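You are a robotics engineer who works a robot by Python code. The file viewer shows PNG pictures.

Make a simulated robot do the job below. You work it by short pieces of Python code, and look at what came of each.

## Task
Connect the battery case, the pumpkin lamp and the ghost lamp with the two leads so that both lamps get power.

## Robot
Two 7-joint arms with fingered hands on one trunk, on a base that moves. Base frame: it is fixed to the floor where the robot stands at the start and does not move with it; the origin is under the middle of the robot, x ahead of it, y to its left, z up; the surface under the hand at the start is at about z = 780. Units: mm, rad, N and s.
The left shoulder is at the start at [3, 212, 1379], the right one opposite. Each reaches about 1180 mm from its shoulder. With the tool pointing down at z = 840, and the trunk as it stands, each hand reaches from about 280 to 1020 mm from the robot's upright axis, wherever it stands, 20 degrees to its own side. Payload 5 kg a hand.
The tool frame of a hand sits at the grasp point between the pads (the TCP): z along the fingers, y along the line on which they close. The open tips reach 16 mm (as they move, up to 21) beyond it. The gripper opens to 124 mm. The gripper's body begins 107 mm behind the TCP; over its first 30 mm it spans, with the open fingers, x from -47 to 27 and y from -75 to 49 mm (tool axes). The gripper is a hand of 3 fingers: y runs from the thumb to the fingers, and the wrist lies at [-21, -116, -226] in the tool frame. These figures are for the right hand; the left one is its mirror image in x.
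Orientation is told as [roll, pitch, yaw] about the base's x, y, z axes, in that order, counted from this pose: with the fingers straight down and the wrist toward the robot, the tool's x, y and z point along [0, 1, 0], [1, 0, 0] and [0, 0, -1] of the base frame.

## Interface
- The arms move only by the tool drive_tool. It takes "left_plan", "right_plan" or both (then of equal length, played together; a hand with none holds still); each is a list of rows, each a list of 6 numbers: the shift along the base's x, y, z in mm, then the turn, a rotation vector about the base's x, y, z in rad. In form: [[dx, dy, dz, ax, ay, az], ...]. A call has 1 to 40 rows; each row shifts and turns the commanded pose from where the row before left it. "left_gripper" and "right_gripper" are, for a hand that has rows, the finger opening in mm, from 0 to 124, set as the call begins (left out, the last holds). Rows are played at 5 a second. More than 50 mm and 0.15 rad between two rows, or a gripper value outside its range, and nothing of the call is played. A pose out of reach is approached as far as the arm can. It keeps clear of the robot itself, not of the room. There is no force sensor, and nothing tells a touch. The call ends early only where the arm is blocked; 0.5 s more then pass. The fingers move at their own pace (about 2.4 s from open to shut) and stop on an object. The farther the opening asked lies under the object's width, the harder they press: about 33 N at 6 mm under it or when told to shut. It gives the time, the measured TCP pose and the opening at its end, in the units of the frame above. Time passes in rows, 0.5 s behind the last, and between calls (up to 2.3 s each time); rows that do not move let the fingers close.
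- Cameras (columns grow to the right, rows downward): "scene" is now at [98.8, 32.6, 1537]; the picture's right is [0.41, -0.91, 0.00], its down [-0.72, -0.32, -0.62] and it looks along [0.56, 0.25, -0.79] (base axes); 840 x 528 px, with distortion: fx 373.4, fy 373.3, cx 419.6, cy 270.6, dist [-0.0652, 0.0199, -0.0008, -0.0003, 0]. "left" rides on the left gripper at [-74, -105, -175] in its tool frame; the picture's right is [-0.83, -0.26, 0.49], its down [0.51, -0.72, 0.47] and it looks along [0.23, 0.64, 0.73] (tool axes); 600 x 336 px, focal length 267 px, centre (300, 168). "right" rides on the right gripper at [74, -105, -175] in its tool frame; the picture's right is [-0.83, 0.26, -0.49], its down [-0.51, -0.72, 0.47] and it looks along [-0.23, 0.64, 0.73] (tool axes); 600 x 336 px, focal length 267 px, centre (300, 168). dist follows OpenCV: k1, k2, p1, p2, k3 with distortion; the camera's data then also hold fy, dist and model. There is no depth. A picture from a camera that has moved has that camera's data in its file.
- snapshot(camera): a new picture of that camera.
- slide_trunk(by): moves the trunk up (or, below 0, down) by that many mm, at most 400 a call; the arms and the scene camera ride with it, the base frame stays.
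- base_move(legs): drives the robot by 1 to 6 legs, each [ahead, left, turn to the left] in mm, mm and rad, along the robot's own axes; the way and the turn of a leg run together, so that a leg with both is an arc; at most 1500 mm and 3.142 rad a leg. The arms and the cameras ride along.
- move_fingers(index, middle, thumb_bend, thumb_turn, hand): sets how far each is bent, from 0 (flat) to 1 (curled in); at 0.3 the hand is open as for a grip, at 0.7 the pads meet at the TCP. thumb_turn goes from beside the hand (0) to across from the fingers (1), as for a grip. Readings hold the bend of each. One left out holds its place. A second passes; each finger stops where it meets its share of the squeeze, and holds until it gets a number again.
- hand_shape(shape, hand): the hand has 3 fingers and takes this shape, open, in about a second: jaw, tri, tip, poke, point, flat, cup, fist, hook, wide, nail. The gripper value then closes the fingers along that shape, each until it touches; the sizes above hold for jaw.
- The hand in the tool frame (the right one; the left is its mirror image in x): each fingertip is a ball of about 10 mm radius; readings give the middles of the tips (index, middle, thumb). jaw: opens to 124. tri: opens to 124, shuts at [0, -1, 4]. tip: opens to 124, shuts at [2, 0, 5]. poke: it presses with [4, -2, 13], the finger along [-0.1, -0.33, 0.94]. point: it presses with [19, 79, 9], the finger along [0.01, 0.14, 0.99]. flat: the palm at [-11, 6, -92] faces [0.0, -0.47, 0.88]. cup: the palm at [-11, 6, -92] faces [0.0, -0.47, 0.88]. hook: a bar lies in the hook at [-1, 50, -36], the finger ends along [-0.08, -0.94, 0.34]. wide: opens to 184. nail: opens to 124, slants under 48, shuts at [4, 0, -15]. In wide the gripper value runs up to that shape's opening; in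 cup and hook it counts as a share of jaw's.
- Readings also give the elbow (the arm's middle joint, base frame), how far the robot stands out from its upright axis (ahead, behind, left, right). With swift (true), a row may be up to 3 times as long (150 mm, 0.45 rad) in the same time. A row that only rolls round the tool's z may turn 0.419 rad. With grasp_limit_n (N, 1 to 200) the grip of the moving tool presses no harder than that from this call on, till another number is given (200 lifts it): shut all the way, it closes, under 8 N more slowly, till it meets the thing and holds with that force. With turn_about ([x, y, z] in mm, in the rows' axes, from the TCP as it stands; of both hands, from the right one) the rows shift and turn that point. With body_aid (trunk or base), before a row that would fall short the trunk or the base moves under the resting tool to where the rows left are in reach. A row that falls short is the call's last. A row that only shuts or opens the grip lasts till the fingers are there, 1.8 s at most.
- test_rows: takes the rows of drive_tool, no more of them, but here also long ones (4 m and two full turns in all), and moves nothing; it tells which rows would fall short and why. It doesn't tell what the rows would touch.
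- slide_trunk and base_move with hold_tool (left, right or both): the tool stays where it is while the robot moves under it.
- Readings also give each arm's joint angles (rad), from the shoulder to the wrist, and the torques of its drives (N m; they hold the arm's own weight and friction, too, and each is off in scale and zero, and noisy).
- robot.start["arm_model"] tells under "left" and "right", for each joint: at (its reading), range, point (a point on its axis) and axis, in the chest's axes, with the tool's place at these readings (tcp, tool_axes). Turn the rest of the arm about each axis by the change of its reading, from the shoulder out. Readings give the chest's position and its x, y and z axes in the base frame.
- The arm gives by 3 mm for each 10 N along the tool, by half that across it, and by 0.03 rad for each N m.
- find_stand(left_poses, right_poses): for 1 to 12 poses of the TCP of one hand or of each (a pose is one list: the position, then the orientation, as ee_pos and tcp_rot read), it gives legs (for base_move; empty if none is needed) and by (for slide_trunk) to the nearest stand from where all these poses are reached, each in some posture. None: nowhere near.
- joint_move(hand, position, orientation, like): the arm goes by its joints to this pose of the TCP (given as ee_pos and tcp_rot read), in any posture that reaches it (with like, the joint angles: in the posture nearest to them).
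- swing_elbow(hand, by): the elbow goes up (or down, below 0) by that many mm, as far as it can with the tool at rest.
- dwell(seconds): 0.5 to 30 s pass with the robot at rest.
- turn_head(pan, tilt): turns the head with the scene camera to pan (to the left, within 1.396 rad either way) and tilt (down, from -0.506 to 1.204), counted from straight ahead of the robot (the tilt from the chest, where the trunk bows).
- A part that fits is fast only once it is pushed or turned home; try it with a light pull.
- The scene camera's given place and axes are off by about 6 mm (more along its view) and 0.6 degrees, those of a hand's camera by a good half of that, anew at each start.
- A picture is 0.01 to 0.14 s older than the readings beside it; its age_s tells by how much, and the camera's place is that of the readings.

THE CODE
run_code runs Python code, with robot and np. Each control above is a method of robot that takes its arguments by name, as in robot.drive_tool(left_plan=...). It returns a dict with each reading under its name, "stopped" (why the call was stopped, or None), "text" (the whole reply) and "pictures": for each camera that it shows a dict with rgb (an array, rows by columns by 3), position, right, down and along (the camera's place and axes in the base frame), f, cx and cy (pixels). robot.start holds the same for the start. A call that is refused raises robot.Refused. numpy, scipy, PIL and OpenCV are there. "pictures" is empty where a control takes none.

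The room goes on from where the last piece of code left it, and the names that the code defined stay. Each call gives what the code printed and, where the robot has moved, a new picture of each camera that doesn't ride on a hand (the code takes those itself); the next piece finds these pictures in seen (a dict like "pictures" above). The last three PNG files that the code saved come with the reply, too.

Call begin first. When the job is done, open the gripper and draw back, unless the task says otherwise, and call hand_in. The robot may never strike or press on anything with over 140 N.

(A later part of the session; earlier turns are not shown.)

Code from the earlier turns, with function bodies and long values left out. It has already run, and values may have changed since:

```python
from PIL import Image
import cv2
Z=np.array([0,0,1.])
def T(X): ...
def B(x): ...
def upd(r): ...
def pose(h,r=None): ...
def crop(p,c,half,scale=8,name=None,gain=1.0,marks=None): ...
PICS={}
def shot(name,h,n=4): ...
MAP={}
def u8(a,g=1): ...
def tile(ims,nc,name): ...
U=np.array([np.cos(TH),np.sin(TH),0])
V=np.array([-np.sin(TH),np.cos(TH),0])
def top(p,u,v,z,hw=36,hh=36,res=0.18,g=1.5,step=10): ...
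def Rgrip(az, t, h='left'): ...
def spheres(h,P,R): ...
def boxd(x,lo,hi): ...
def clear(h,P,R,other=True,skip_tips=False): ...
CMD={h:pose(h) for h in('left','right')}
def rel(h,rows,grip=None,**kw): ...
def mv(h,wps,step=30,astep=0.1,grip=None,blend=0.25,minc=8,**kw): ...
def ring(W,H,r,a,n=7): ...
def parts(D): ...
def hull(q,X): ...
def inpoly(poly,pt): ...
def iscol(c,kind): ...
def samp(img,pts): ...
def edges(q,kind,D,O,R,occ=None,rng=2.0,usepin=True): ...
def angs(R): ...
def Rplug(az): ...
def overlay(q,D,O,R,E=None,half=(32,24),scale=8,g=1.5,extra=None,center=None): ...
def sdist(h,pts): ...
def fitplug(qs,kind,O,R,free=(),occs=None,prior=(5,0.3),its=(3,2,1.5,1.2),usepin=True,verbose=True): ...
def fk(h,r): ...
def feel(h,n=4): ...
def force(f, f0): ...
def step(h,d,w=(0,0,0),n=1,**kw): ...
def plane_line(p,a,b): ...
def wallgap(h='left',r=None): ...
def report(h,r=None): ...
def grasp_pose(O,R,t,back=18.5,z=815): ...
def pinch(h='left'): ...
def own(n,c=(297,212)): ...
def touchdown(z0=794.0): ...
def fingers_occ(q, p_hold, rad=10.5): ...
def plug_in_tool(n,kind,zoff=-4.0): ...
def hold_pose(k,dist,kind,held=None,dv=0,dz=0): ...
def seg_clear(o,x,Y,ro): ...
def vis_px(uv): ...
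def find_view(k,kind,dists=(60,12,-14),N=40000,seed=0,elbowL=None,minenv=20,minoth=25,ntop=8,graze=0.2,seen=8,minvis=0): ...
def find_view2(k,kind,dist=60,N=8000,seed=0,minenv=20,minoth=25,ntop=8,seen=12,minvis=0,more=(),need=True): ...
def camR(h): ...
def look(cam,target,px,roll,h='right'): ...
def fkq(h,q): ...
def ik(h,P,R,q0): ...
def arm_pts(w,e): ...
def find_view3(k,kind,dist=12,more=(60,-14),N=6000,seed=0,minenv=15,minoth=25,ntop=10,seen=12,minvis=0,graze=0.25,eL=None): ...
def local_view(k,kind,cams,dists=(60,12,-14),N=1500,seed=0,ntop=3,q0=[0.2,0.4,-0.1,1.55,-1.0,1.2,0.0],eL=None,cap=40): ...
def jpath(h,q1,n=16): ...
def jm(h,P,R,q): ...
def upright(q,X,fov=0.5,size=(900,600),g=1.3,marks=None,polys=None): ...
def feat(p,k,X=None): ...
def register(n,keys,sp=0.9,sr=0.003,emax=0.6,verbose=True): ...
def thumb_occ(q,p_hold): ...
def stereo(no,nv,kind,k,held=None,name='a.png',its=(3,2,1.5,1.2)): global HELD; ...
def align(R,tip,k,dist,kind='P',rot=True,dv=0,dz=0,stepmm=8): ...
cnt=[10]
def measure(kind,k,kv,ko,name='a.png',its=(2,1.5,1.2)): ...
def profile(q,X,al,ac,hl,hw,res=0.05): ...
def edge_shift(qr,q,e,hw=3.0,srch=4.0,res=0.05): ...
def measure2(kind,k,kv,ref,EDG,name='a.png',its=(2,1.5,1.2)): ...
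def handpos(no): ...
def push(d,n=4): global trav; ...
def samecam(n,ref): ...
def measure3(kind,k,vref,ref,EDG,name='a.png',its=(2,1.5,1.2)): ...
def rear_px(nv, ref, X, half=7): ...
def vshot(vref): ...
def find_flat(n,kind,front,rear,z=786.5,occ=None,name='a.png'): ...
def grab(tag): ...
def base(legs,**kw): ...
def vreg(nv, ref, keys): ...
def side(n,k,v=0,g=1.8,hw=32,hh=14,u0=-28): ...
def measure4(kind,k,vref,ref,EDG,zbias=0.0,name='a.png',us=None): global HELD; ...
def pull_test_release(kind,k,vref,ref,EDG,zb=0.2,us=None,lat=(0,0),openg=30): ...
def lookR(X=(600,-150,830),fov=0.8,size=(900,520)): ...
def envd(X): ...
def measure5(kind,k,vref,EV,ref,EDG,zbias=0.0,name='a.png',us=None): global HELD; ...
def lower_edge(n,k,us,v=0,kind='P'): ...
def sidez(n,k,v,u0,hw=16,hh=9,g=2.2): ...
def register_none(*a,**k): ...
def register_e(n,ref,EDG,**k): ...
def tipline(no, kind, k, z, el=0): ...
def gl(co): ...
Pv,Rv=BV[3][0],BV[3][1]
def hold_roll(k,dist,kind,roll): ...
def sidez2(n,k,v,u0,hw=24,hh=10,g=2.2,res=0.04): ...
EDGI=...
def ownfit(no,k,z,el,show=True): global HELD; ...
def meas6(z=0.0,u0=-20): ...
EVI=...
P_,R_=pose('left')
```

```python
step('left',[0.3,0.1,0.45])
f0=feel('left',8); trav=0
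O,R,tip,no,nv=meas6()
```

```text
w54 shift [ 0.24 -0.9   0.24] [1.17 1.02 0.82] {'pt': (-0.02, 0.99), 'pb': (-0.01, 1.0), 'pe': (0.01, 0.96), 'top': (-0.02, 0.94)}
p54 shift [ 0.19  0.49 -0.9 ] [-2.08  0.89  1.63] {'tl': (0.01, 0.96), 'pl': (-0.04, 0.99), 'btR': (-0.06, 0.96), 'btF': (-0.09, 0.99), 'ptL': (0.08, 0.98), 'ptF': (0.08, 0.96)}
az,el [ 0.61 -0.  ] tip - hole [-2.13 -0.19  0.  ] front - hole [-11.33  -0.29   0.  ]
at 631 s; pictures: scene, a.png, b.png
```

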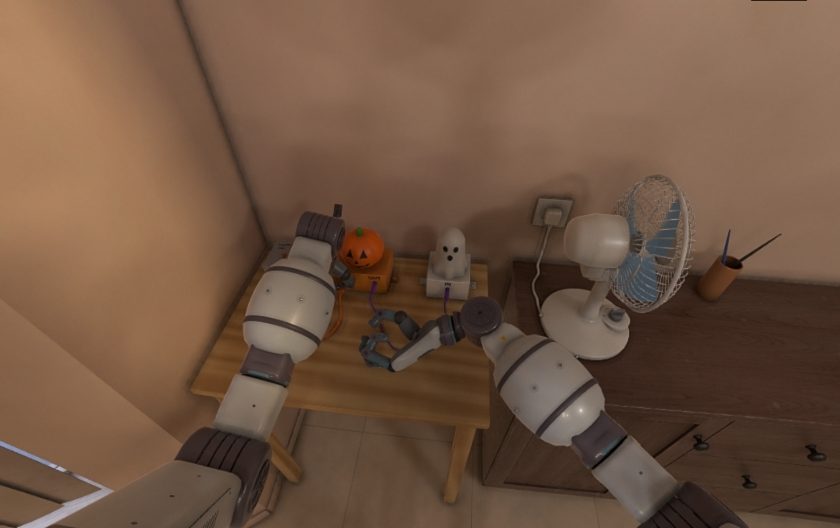

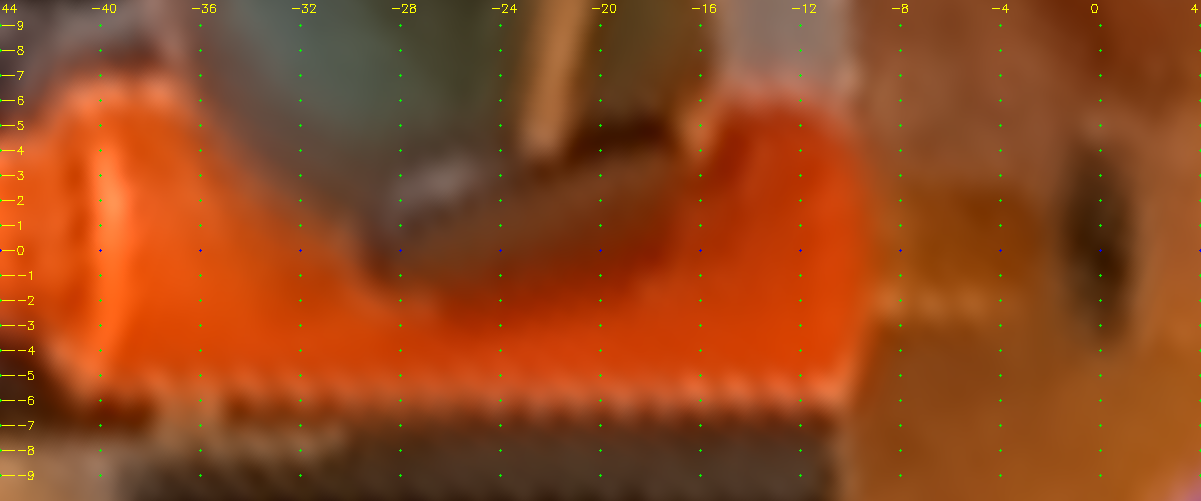

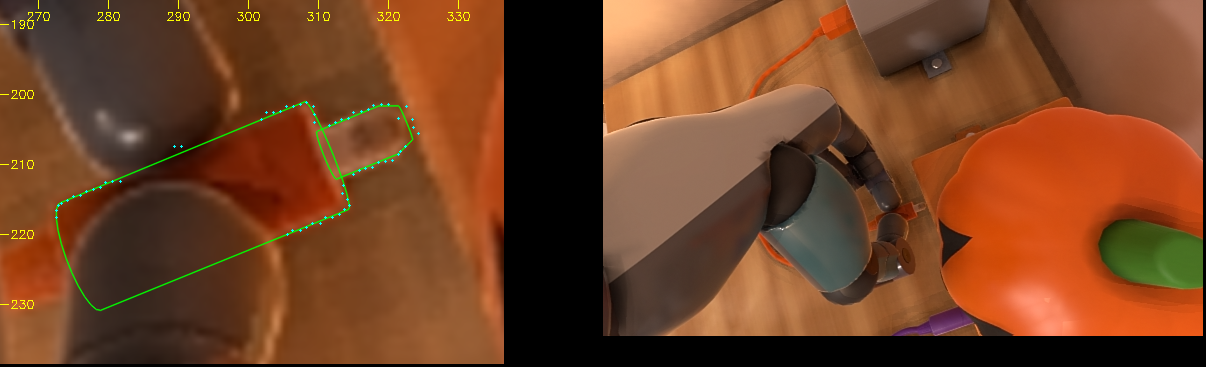

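```python
for d_ in (2,1.5,1.5,1.5,1.5):
    F=push(d_)
    if F[0]>6: break
O,R,tip,no,nv=meas6()
```

```text
travel 2.0 F [ 0.04 -0.11 -0.37] meas-cmd [-0.44 -0.69 -0.07] [ -5.9  10.8 -13.5  -4.3 -13.3 -15.9]
travel 3.5 F [ 1.15 -0.26  0.4 ] meas-cmd [1.34 0.14 1.18] [ -5.9  10.8 -13.5  -4.3 -13.3 -15.9]
travel 5.0 F [ 0.68  0.29 -0.09] meas-cmd [ 0.12 -0.22  1.15] [ -6.38  10.   -13.03  -3.97 -13.6  -16.2 ]
travel 6.5 F [1.72 0.74 0.27] meas-cmd [-0.57 -0.69  0.9 ] [ -6.42  11.18 -12.95  -3.7  -13.33 -17.02]
travel 8.0 F [ 4.08  1.77 -0.54] meas-cmd [-1.41 -1.2   0.9 ] [ -6.6   10.85 -12.95  -3.7  -13.65 -15.75]
w55 shift [ 0.35 -0.96  0.33] [1.68 1.33 1.05] {'pt': (0.03, 0.99), 'pb': (-0.05, 1.0), 'pe': (0.01, 0.95), 'top': (-0.01, 0.91)}
p55 shift [0.87 0.09 0.94] [-1.63  1.49 -6.04] {'tl': (0.0, 0.88), 'pl': (0.02, 0.99), 'btR': (-0.0, 0.97), 'btF': (0.43, 0.96), 'ptL': (-0.05, 0.97), 'ptF': (-0.59, 0.91)}
az,el [-0.27  0.  ] tip - hole [ 4.48 -0.36 -0.  ] front - hole [-4.72 -0.32 -0.  ]
at 644 s; pictures: scene, a.png, b.png
```

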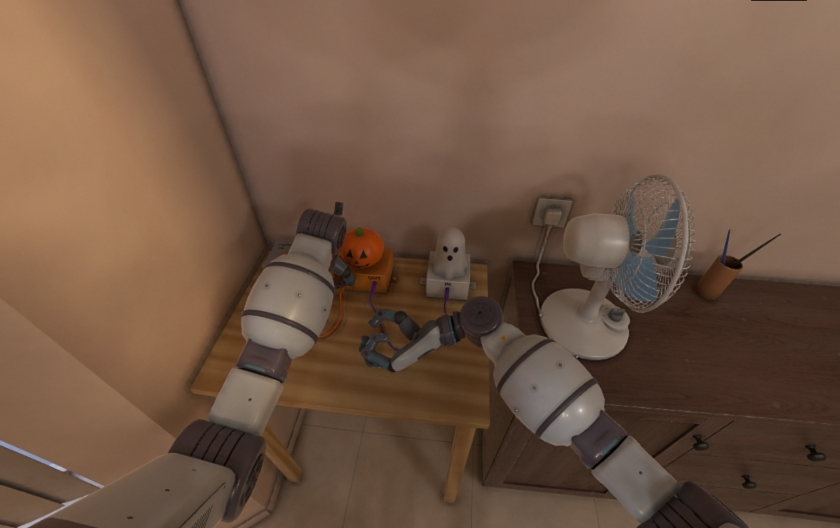

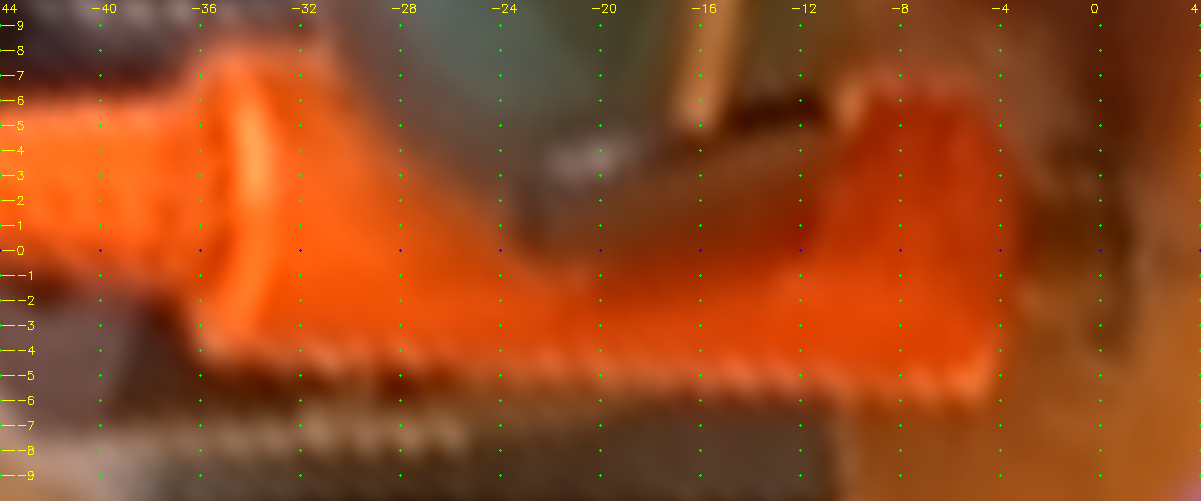

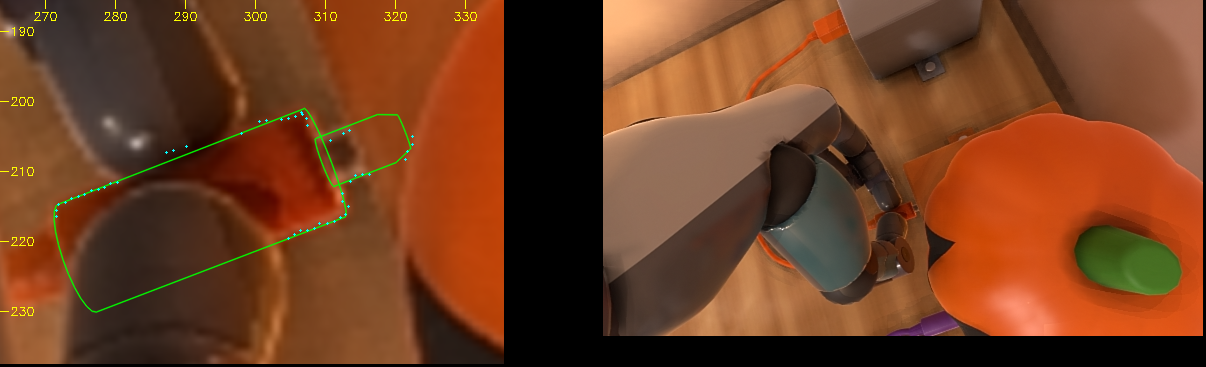

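```python
step('left',[0,0,-0.9])
for d_ in (1.5,1.5,1,1,1,1,1,1,1):
    F=push(d_)
    if F[0]>13: break
O,R,tip,no,nv=meas6()
```

```text
travel 9.5 F [ 6.61  2.27 -2.67] meas-cmd [-1.15 -1.51  2.1 ] [ -5.7  10.7 -13.   -3.5 -14.3 -15.9]
travel 11.0 F [ 8.66  2.   -2.3 ] meas-cmd [-2.17 -1.14  1.85] [ -5.7  10.7 -13.   -3.5 -14.3 -15.9]
travel 12.0 F [10.13  2.17 -1.97] meas-cmd [-3.04 -0.49  1.85] [ -5.7  10.7 -13.   -3.5 -14.3 -15.9]
travel 13.0 F [10.31  3.89 -2.98] meas-cmd [-3.17 -0.6   1.63] [ -6.97  10.18 -13.15  -3.5  -14.3  -15.9 ]
travel 14.0 F [ 8.2   2.99 -2.85] meas-cmd [-1.13 -0.36  1.93] [ -7.4  10.  -13.2  -3.9 -14.7 -16. ]
travel 15.0 F [ 8.58  2.47 -2.51] meas-cmd [-1.57 -0.58  1.13] [ -7.4  10.  -13.2  -3.9 -14.7 -16. ]
travel 16.0 F [12.05  3.86 -0.65] meas-cmd [-2.5  -0.4   1.13] [ -7.4  10.  -13.2  -3.9 -14.7 -16. ]
travel 17.0 F [11.57  2.64 -2.07] meas-cmd [-3.35 -0.57  0.8 ] [ -7.4   10.   -13.2   -3.7  -14.45 -15.97]
travel 18.0 F [15.14  2.55 -2.47] meas-cmd [-4.04 -0.59  0.73] [ -7.4  10.  -13.2  -3.1 -13.7 -15.9]
w56 shift [ 0.82 -0.16  0.82] [1.89 2.98 0.58] {'pt': (0.61, 0.88), 'pb': (-0.14, 1.0), 'pe': (0.01, 0.97), 'top': (0.05, 0.87)}
p56 shift [ 1.13 -0.15  2.04] [-0.74  1.73 -8.37] {'pl': (0.03, 0.91), 'btR': (-0.01, 0.96), 'btF': (0.41, 0.97), 'ptL': (-0.02, 0.98), 'ptF': (-0.99, 0.76)}
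az,el [1.18 0.  ] tip - hole [10.85 -0.25 -0.  ] front - hole [ 1.65 -0.44 -0.  ]
at 667 s; pictures: scene, a.png, b.png
```

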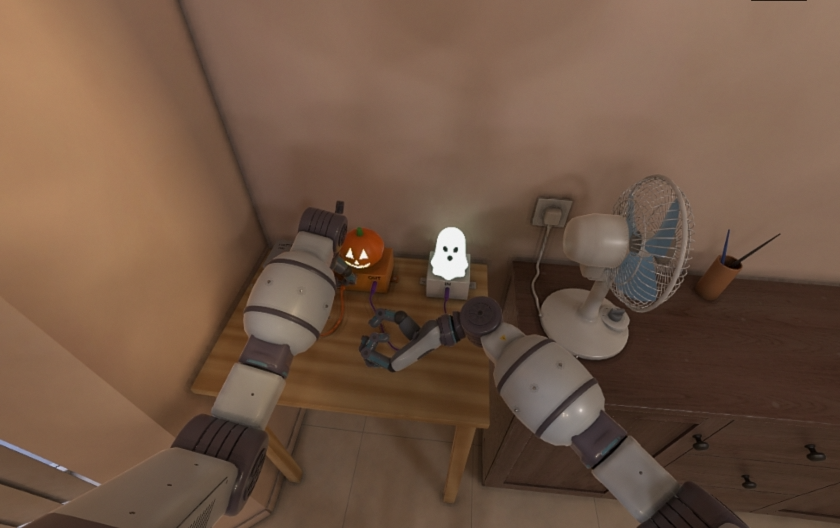

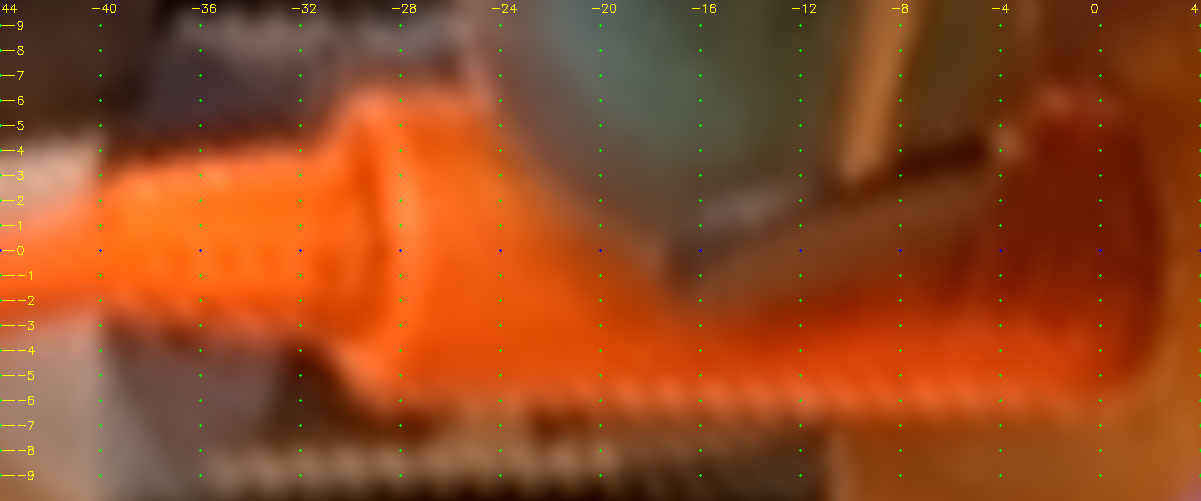

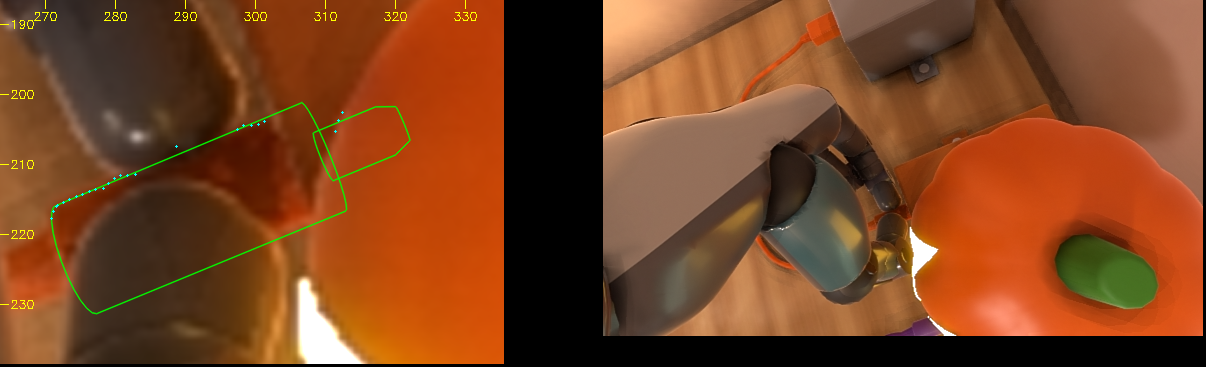

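```python
step('left',[0,-0.4,0.3])
for d_ in (-3,-2,-1.5,-1,-1,-1,-1,-1):
    F=push(d_)
    if F[0]<-2.0: break
n1=vshot('v54'); register_e(n1,'v54',EVI,minsc=0.85); im1=sidez2(n1,'pin',0,-18,res=0.05); shot('sp1','scene')
for d_ in (3,2,1,1,1,1,1):
    F=push(d_)
    if F[0]>11.5: break
n2=vshot('v54'); register_e(n2,'v54',EVI,minsc=0.85); im2=sidez2(n2,'pin',0,-18,res=0.05)
F=push(-3)
tile([im1,im2,crop(PICS['sp1'],(400,265),(100,45),scale=4)],1,'a.png')
```

```text
travel 15.0 F [ 6.45  1.43 -0.71] meas-cmd [-1.26 -0.2   0.55] [ -7.4  10.  -13.2  -4.1 -14.  -15.7]
travel 13.0 F [ 3.2   1.19 -0.63] meas-cmd [ 0.57 -0.35  0.73] [ -6.3  10.3 -14.1  -4.1 -14.  -15.7]
travel 11.5 F [-0.33  0.81 -0.19] meas-cmd [0.07 0.03 1.43] [ -6.05   9.8  -14.1   -5.1  -14.15 -16.2 ]
travel 10.5 F [-0.07 -0.34  0.89] meas-cmd [ 0.67 -0.29 -0.5 ] [ -7.42   9.97 -13.73  -4.57 -14.85 -15.52]
travel 9.5 F [-2.39  0.58 -0.58] meas-cmd [ 1.38 -0.74  0.53] [ -6.22  10.   -13.82  -5.15 -14.25 -14.97]
v57 shift [ 0.16 -0.68  0.24] [2.7  0.54 1.83] {'pt': (0.56, 0.88), 'pb': (-0.19, 1.0), 'pe': (0.0, 0.96), 'top': (0.04, 0.9)}
travel 12.5 F [ 5.03  1.04 -0.27] meas-cmd [-1.49 -0.82  0.53] [ -5.7   9.9 -13.8  -4.3 -14.3 -15.9]
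travel 14.5 F [ 8.24  1.19 -0.71] meas-cmd [-3.01 -0.69  0.33] [ -5.7   9.9 -13.8  -4.3 -14.3 -15.9]
travel 15.5 F [ 9.1   1.06 -0.6 ] meas-cmd [-2.12 -0.7   1.08] [ -5.7   9.9 -13.8  -4.3 -14.3 -15.9]
travel 16.5 F [10.19  1.1  -0.49] meas-cmd [-2.52 -0.41  0.93] [ -5.7   9.9 -13.8  -3.3 -14.1 -16.1]
travel 17.5 F [12.86 -0.44 -0.57] meas-cmd [-3.29 -0.37  0.13] [ -7.2  10.1 -14.   -3.3 -14.1 -16.1]
v58 shift [ 0.75 -0.29  0.62] [1.94 2.44 0.72] {'pt': (0.57, 0.89), 'pb': (-0.17, 1.0), 'pe': (0.01, 0.98), 'top': (0.04, 0.86)}
travel 14.5 F [ 6.13  0.51 -0.27] meas-cmd [-0.48 -0.26  0.  ] [ -7.2   10.1  -14.    -3.35 -14.22 -16.2 ]
at 694 s; pictures: scene, a.png
```

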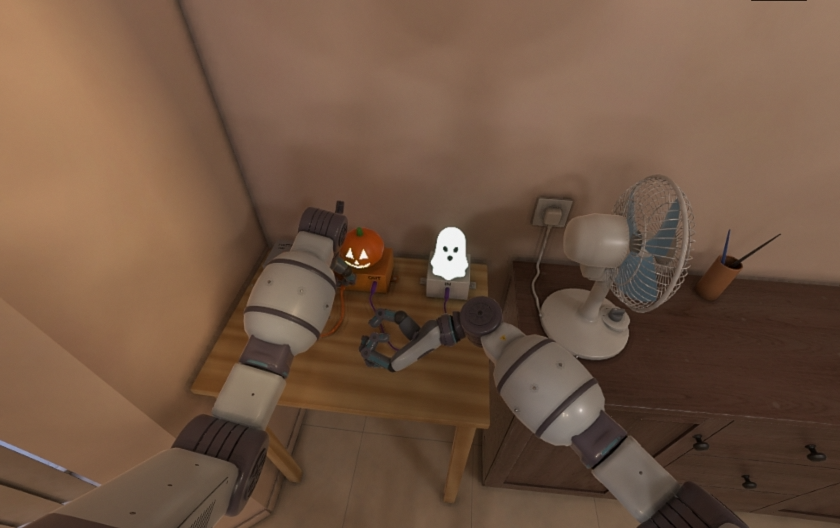

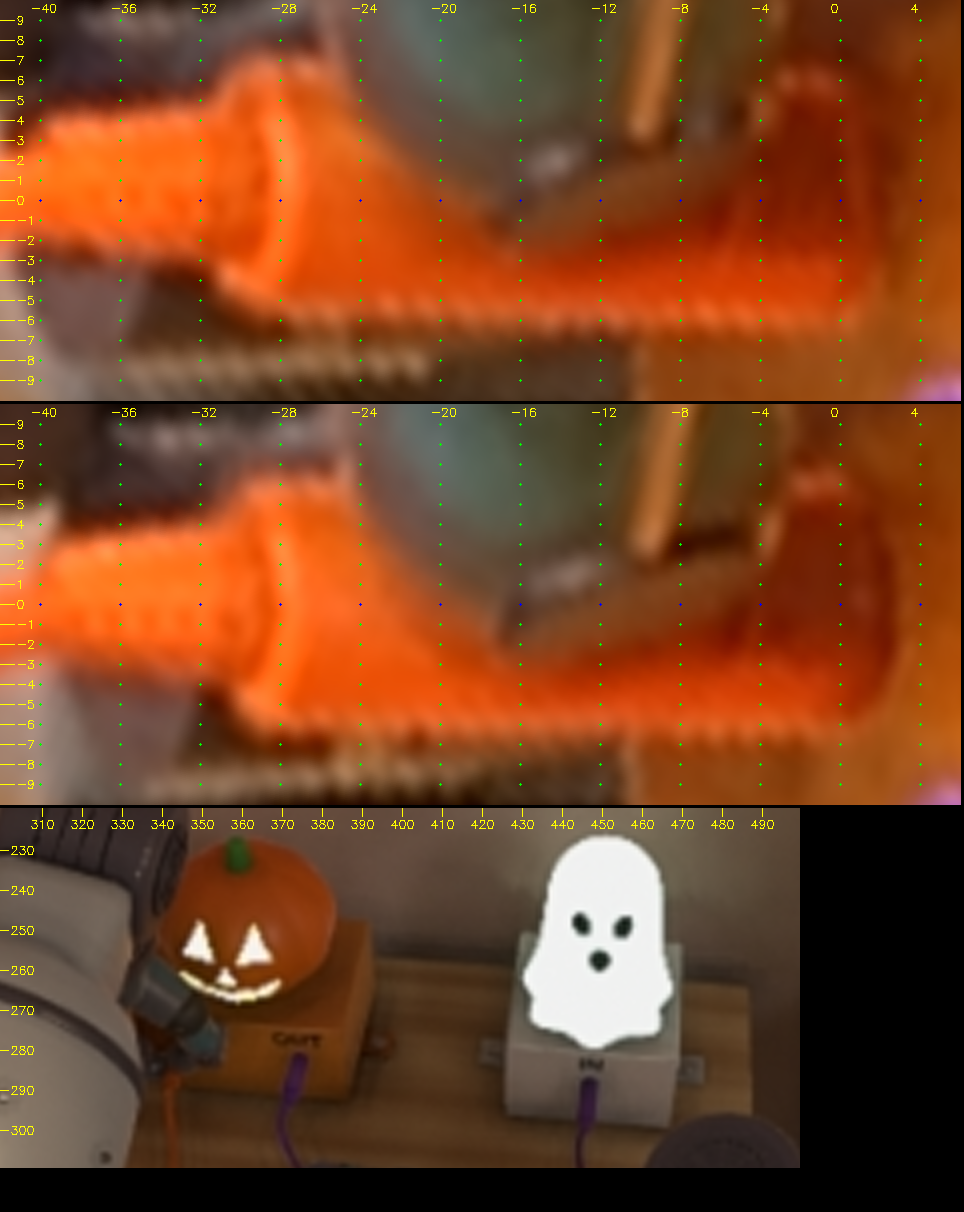

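```python
F=push(-1.5)
r=rel('left',[[0]*6]*6,grip=28); print('gap',r['left_finger_gap'])
P_,R_=CMD['left']
mv('left',[(P_+B([-12,11,22]),None),(P_+B([-45,20,48]),None)],step=6,minc=2)
n1=vshot('v54'); register_e(n1,'v54',EVI,minsc=0.85); shot('fin1','left',2)
tile([sidez2(n1,'pin',0,-18,res=0.05),np.asarray(PICS['fin1']['rgb']).astype(np.uint8)],1,'a.png')
```

```text
travel 13.0 F [ 3.04  0.3  -0.35] meas-cmd [ 0.8  -0.33 -0.07] [ -7.2  10.1 -14.   -3.5 -14.6 -16.5]
gap 28.4
left cmd [710.84  -5.33 858.87] meas-cmd [ 0.93 -0.33  0.23] [-2.8   1.29 -1.63] elbow [234.  38. 968.] gap 28.4 q [0.529, 0.265, -0.143, 1.593, 0.115, -1.834, 1.77]
   forearm {'pump': 162, 'stem': 162}
   clear {'pbox': 7, 'pump': 10, 'table': 26}
v59 shift [ 0.07 -0.18  0.74] [3.25 0.93 1.76] {'pt': (0.53, 0.91), 'pb': (-0.08, 1.0), 'pe': (-0.01, 0.97), 'top': (0.11, 0.92)}
at 702 s; pictures: scene, a.png
```

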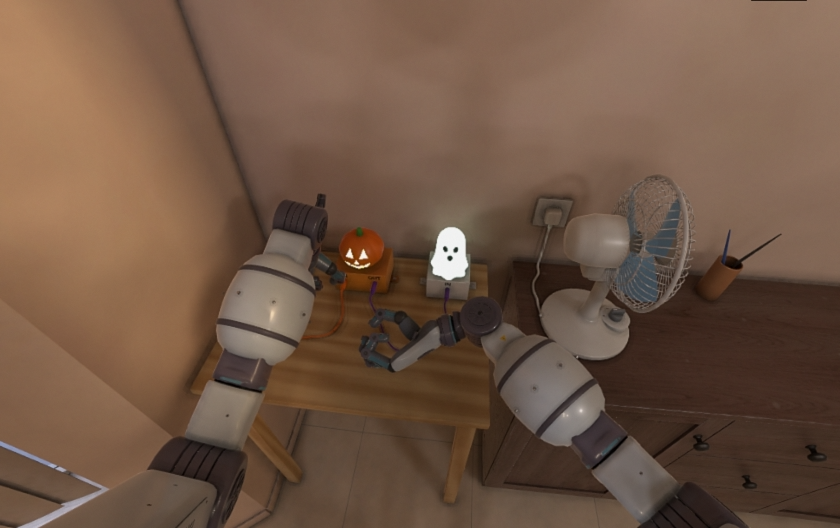

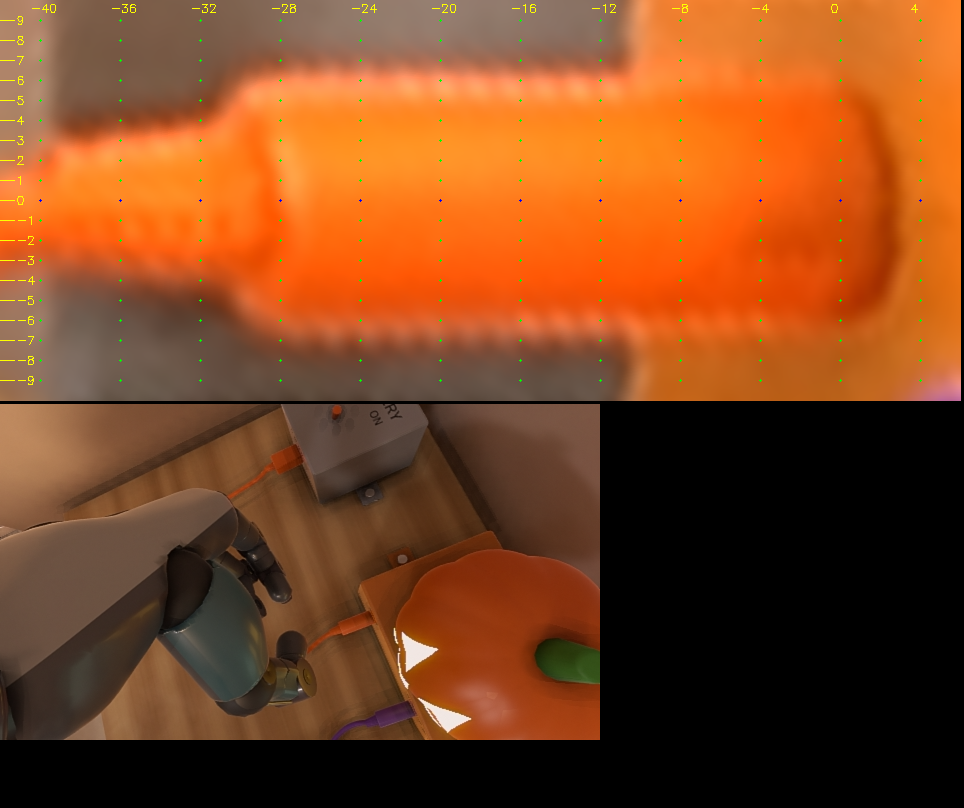

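```python
mv('right',[(Pv+B([-40,-110,25]),Rv),(B([460,-380,950]),Rv),(B([370,-520,976]),Rv)],minc=12)
wl=[(B([660,10,910]),None),(B([540,20,970]),Rgrip(-0.6,0.35)),(B([470,20,990]),Rgrip(-1.0,0.35))]
mv('left',wl,minc=12)
```

```text
right cmd [ 370. -520.  976.] meas-cmd [-0.87 -0.43  2.  ] [-0.08  4.07 -1.54] elbow [ -14. -947. 1181.] gap 19.5 q [-0.291, 1.15, -0.122, 2.04, -0.81, 1.18, -0.737]
   forearm {'fancage': 137, 'cab': 222}
   clear {'fancage': 31, 'table': 45, 'lead': 64}
left cmd [470.  20. 990.] meas-cmd [ 1.34  0.7  -1.4 ] [4.45 0.48 0.35] elbow [ -34.  267. 1064.] gap 28.4 q [-0.127, 0.843, 0.012, 2.454, 0.393, -1.393, 1.279]
   forearm {'lwall': 149, 'table': 367}
   clear {'pump': 55, 'pbox': 60, 'bat': 72}
at 709 s; pictures: scene
```

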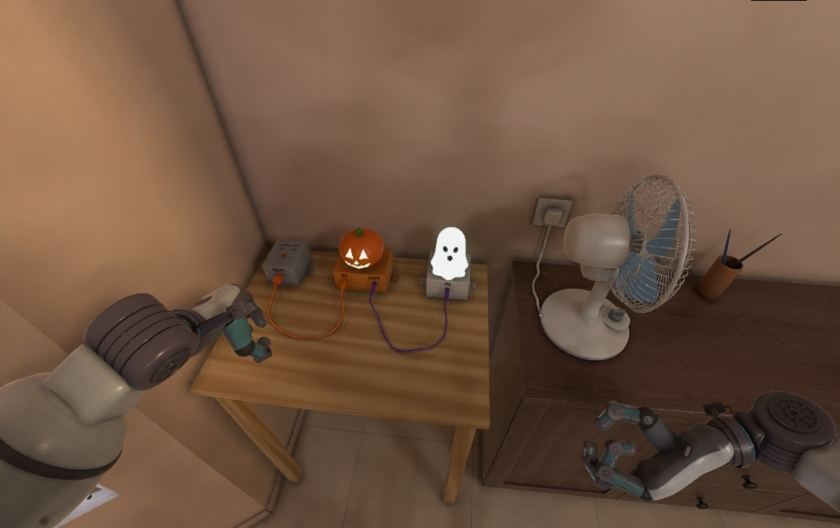

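```python
rel('left',[[0]*6]*6,grip=100); rel('right',[[0]*6]*6,grip=100)
r=upd(robot.dwell(seconds=6)); print(r['left_finger_gap'],r['right_finger_gap'],clear('left',*pose('left')),clear('right',*pose('right')))
shot('end','scene',4); shot('endl','left',3)
tile([crop(PICS['end'],(372,292),(125,72),scale=4,gain=1.3),cv2.resize(np.asarray(PICS['endl']['rgb']).astype(np.uint8),None,fx=1.66,fy=1.66)],1,'a.png')
```

```text
102.3 99.9 {'lwall': 171, 'table': 213, 'lead': 292} {'fancage': 123, 'cab': 161, 'fanbase': 201}
at 721 s; pictures: scene, a.png
```

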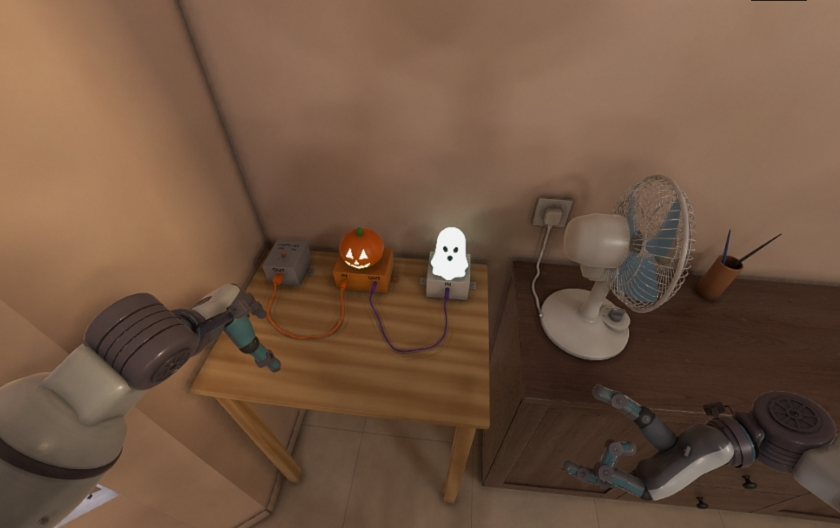

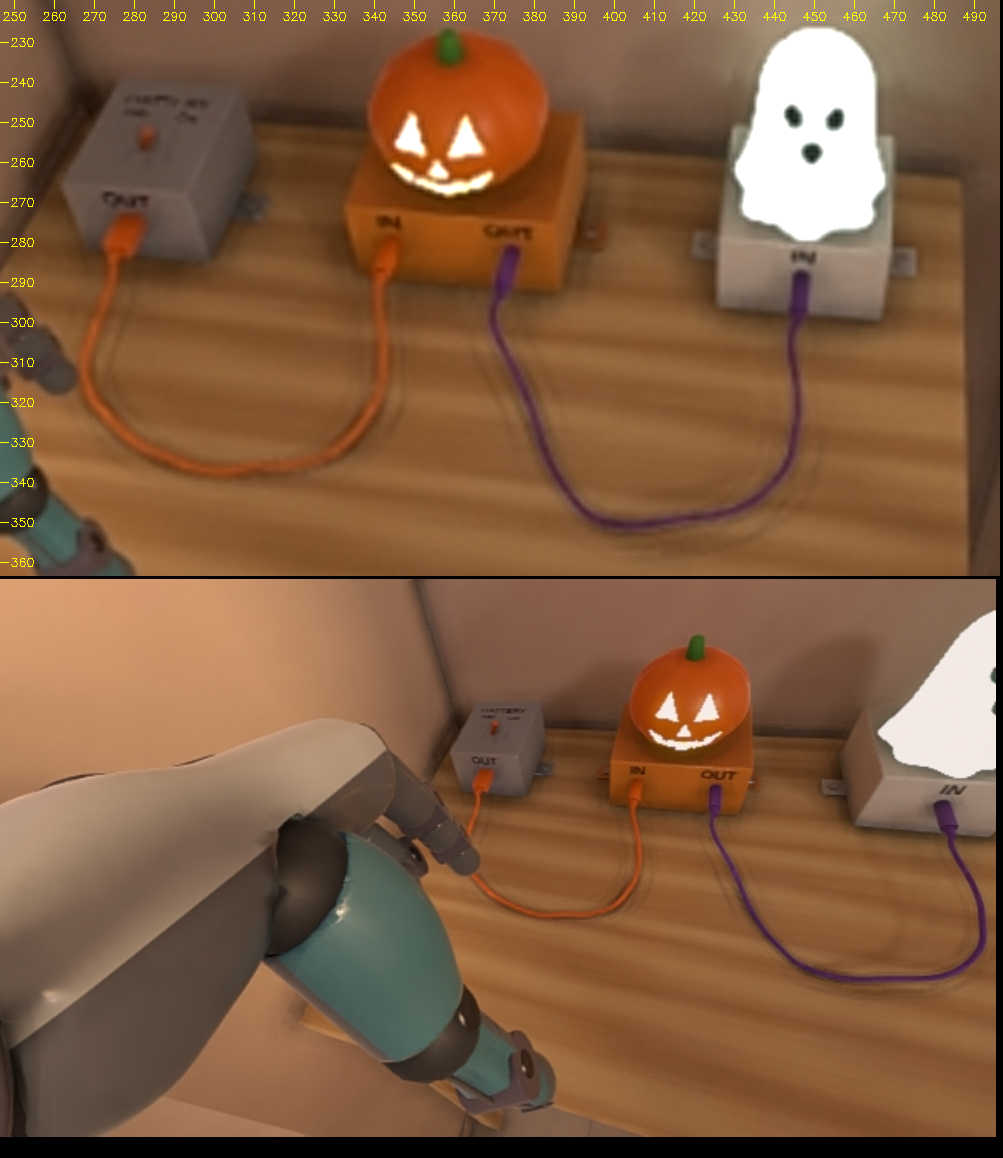

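Request:
hand_in()

```text
Handed in.
```

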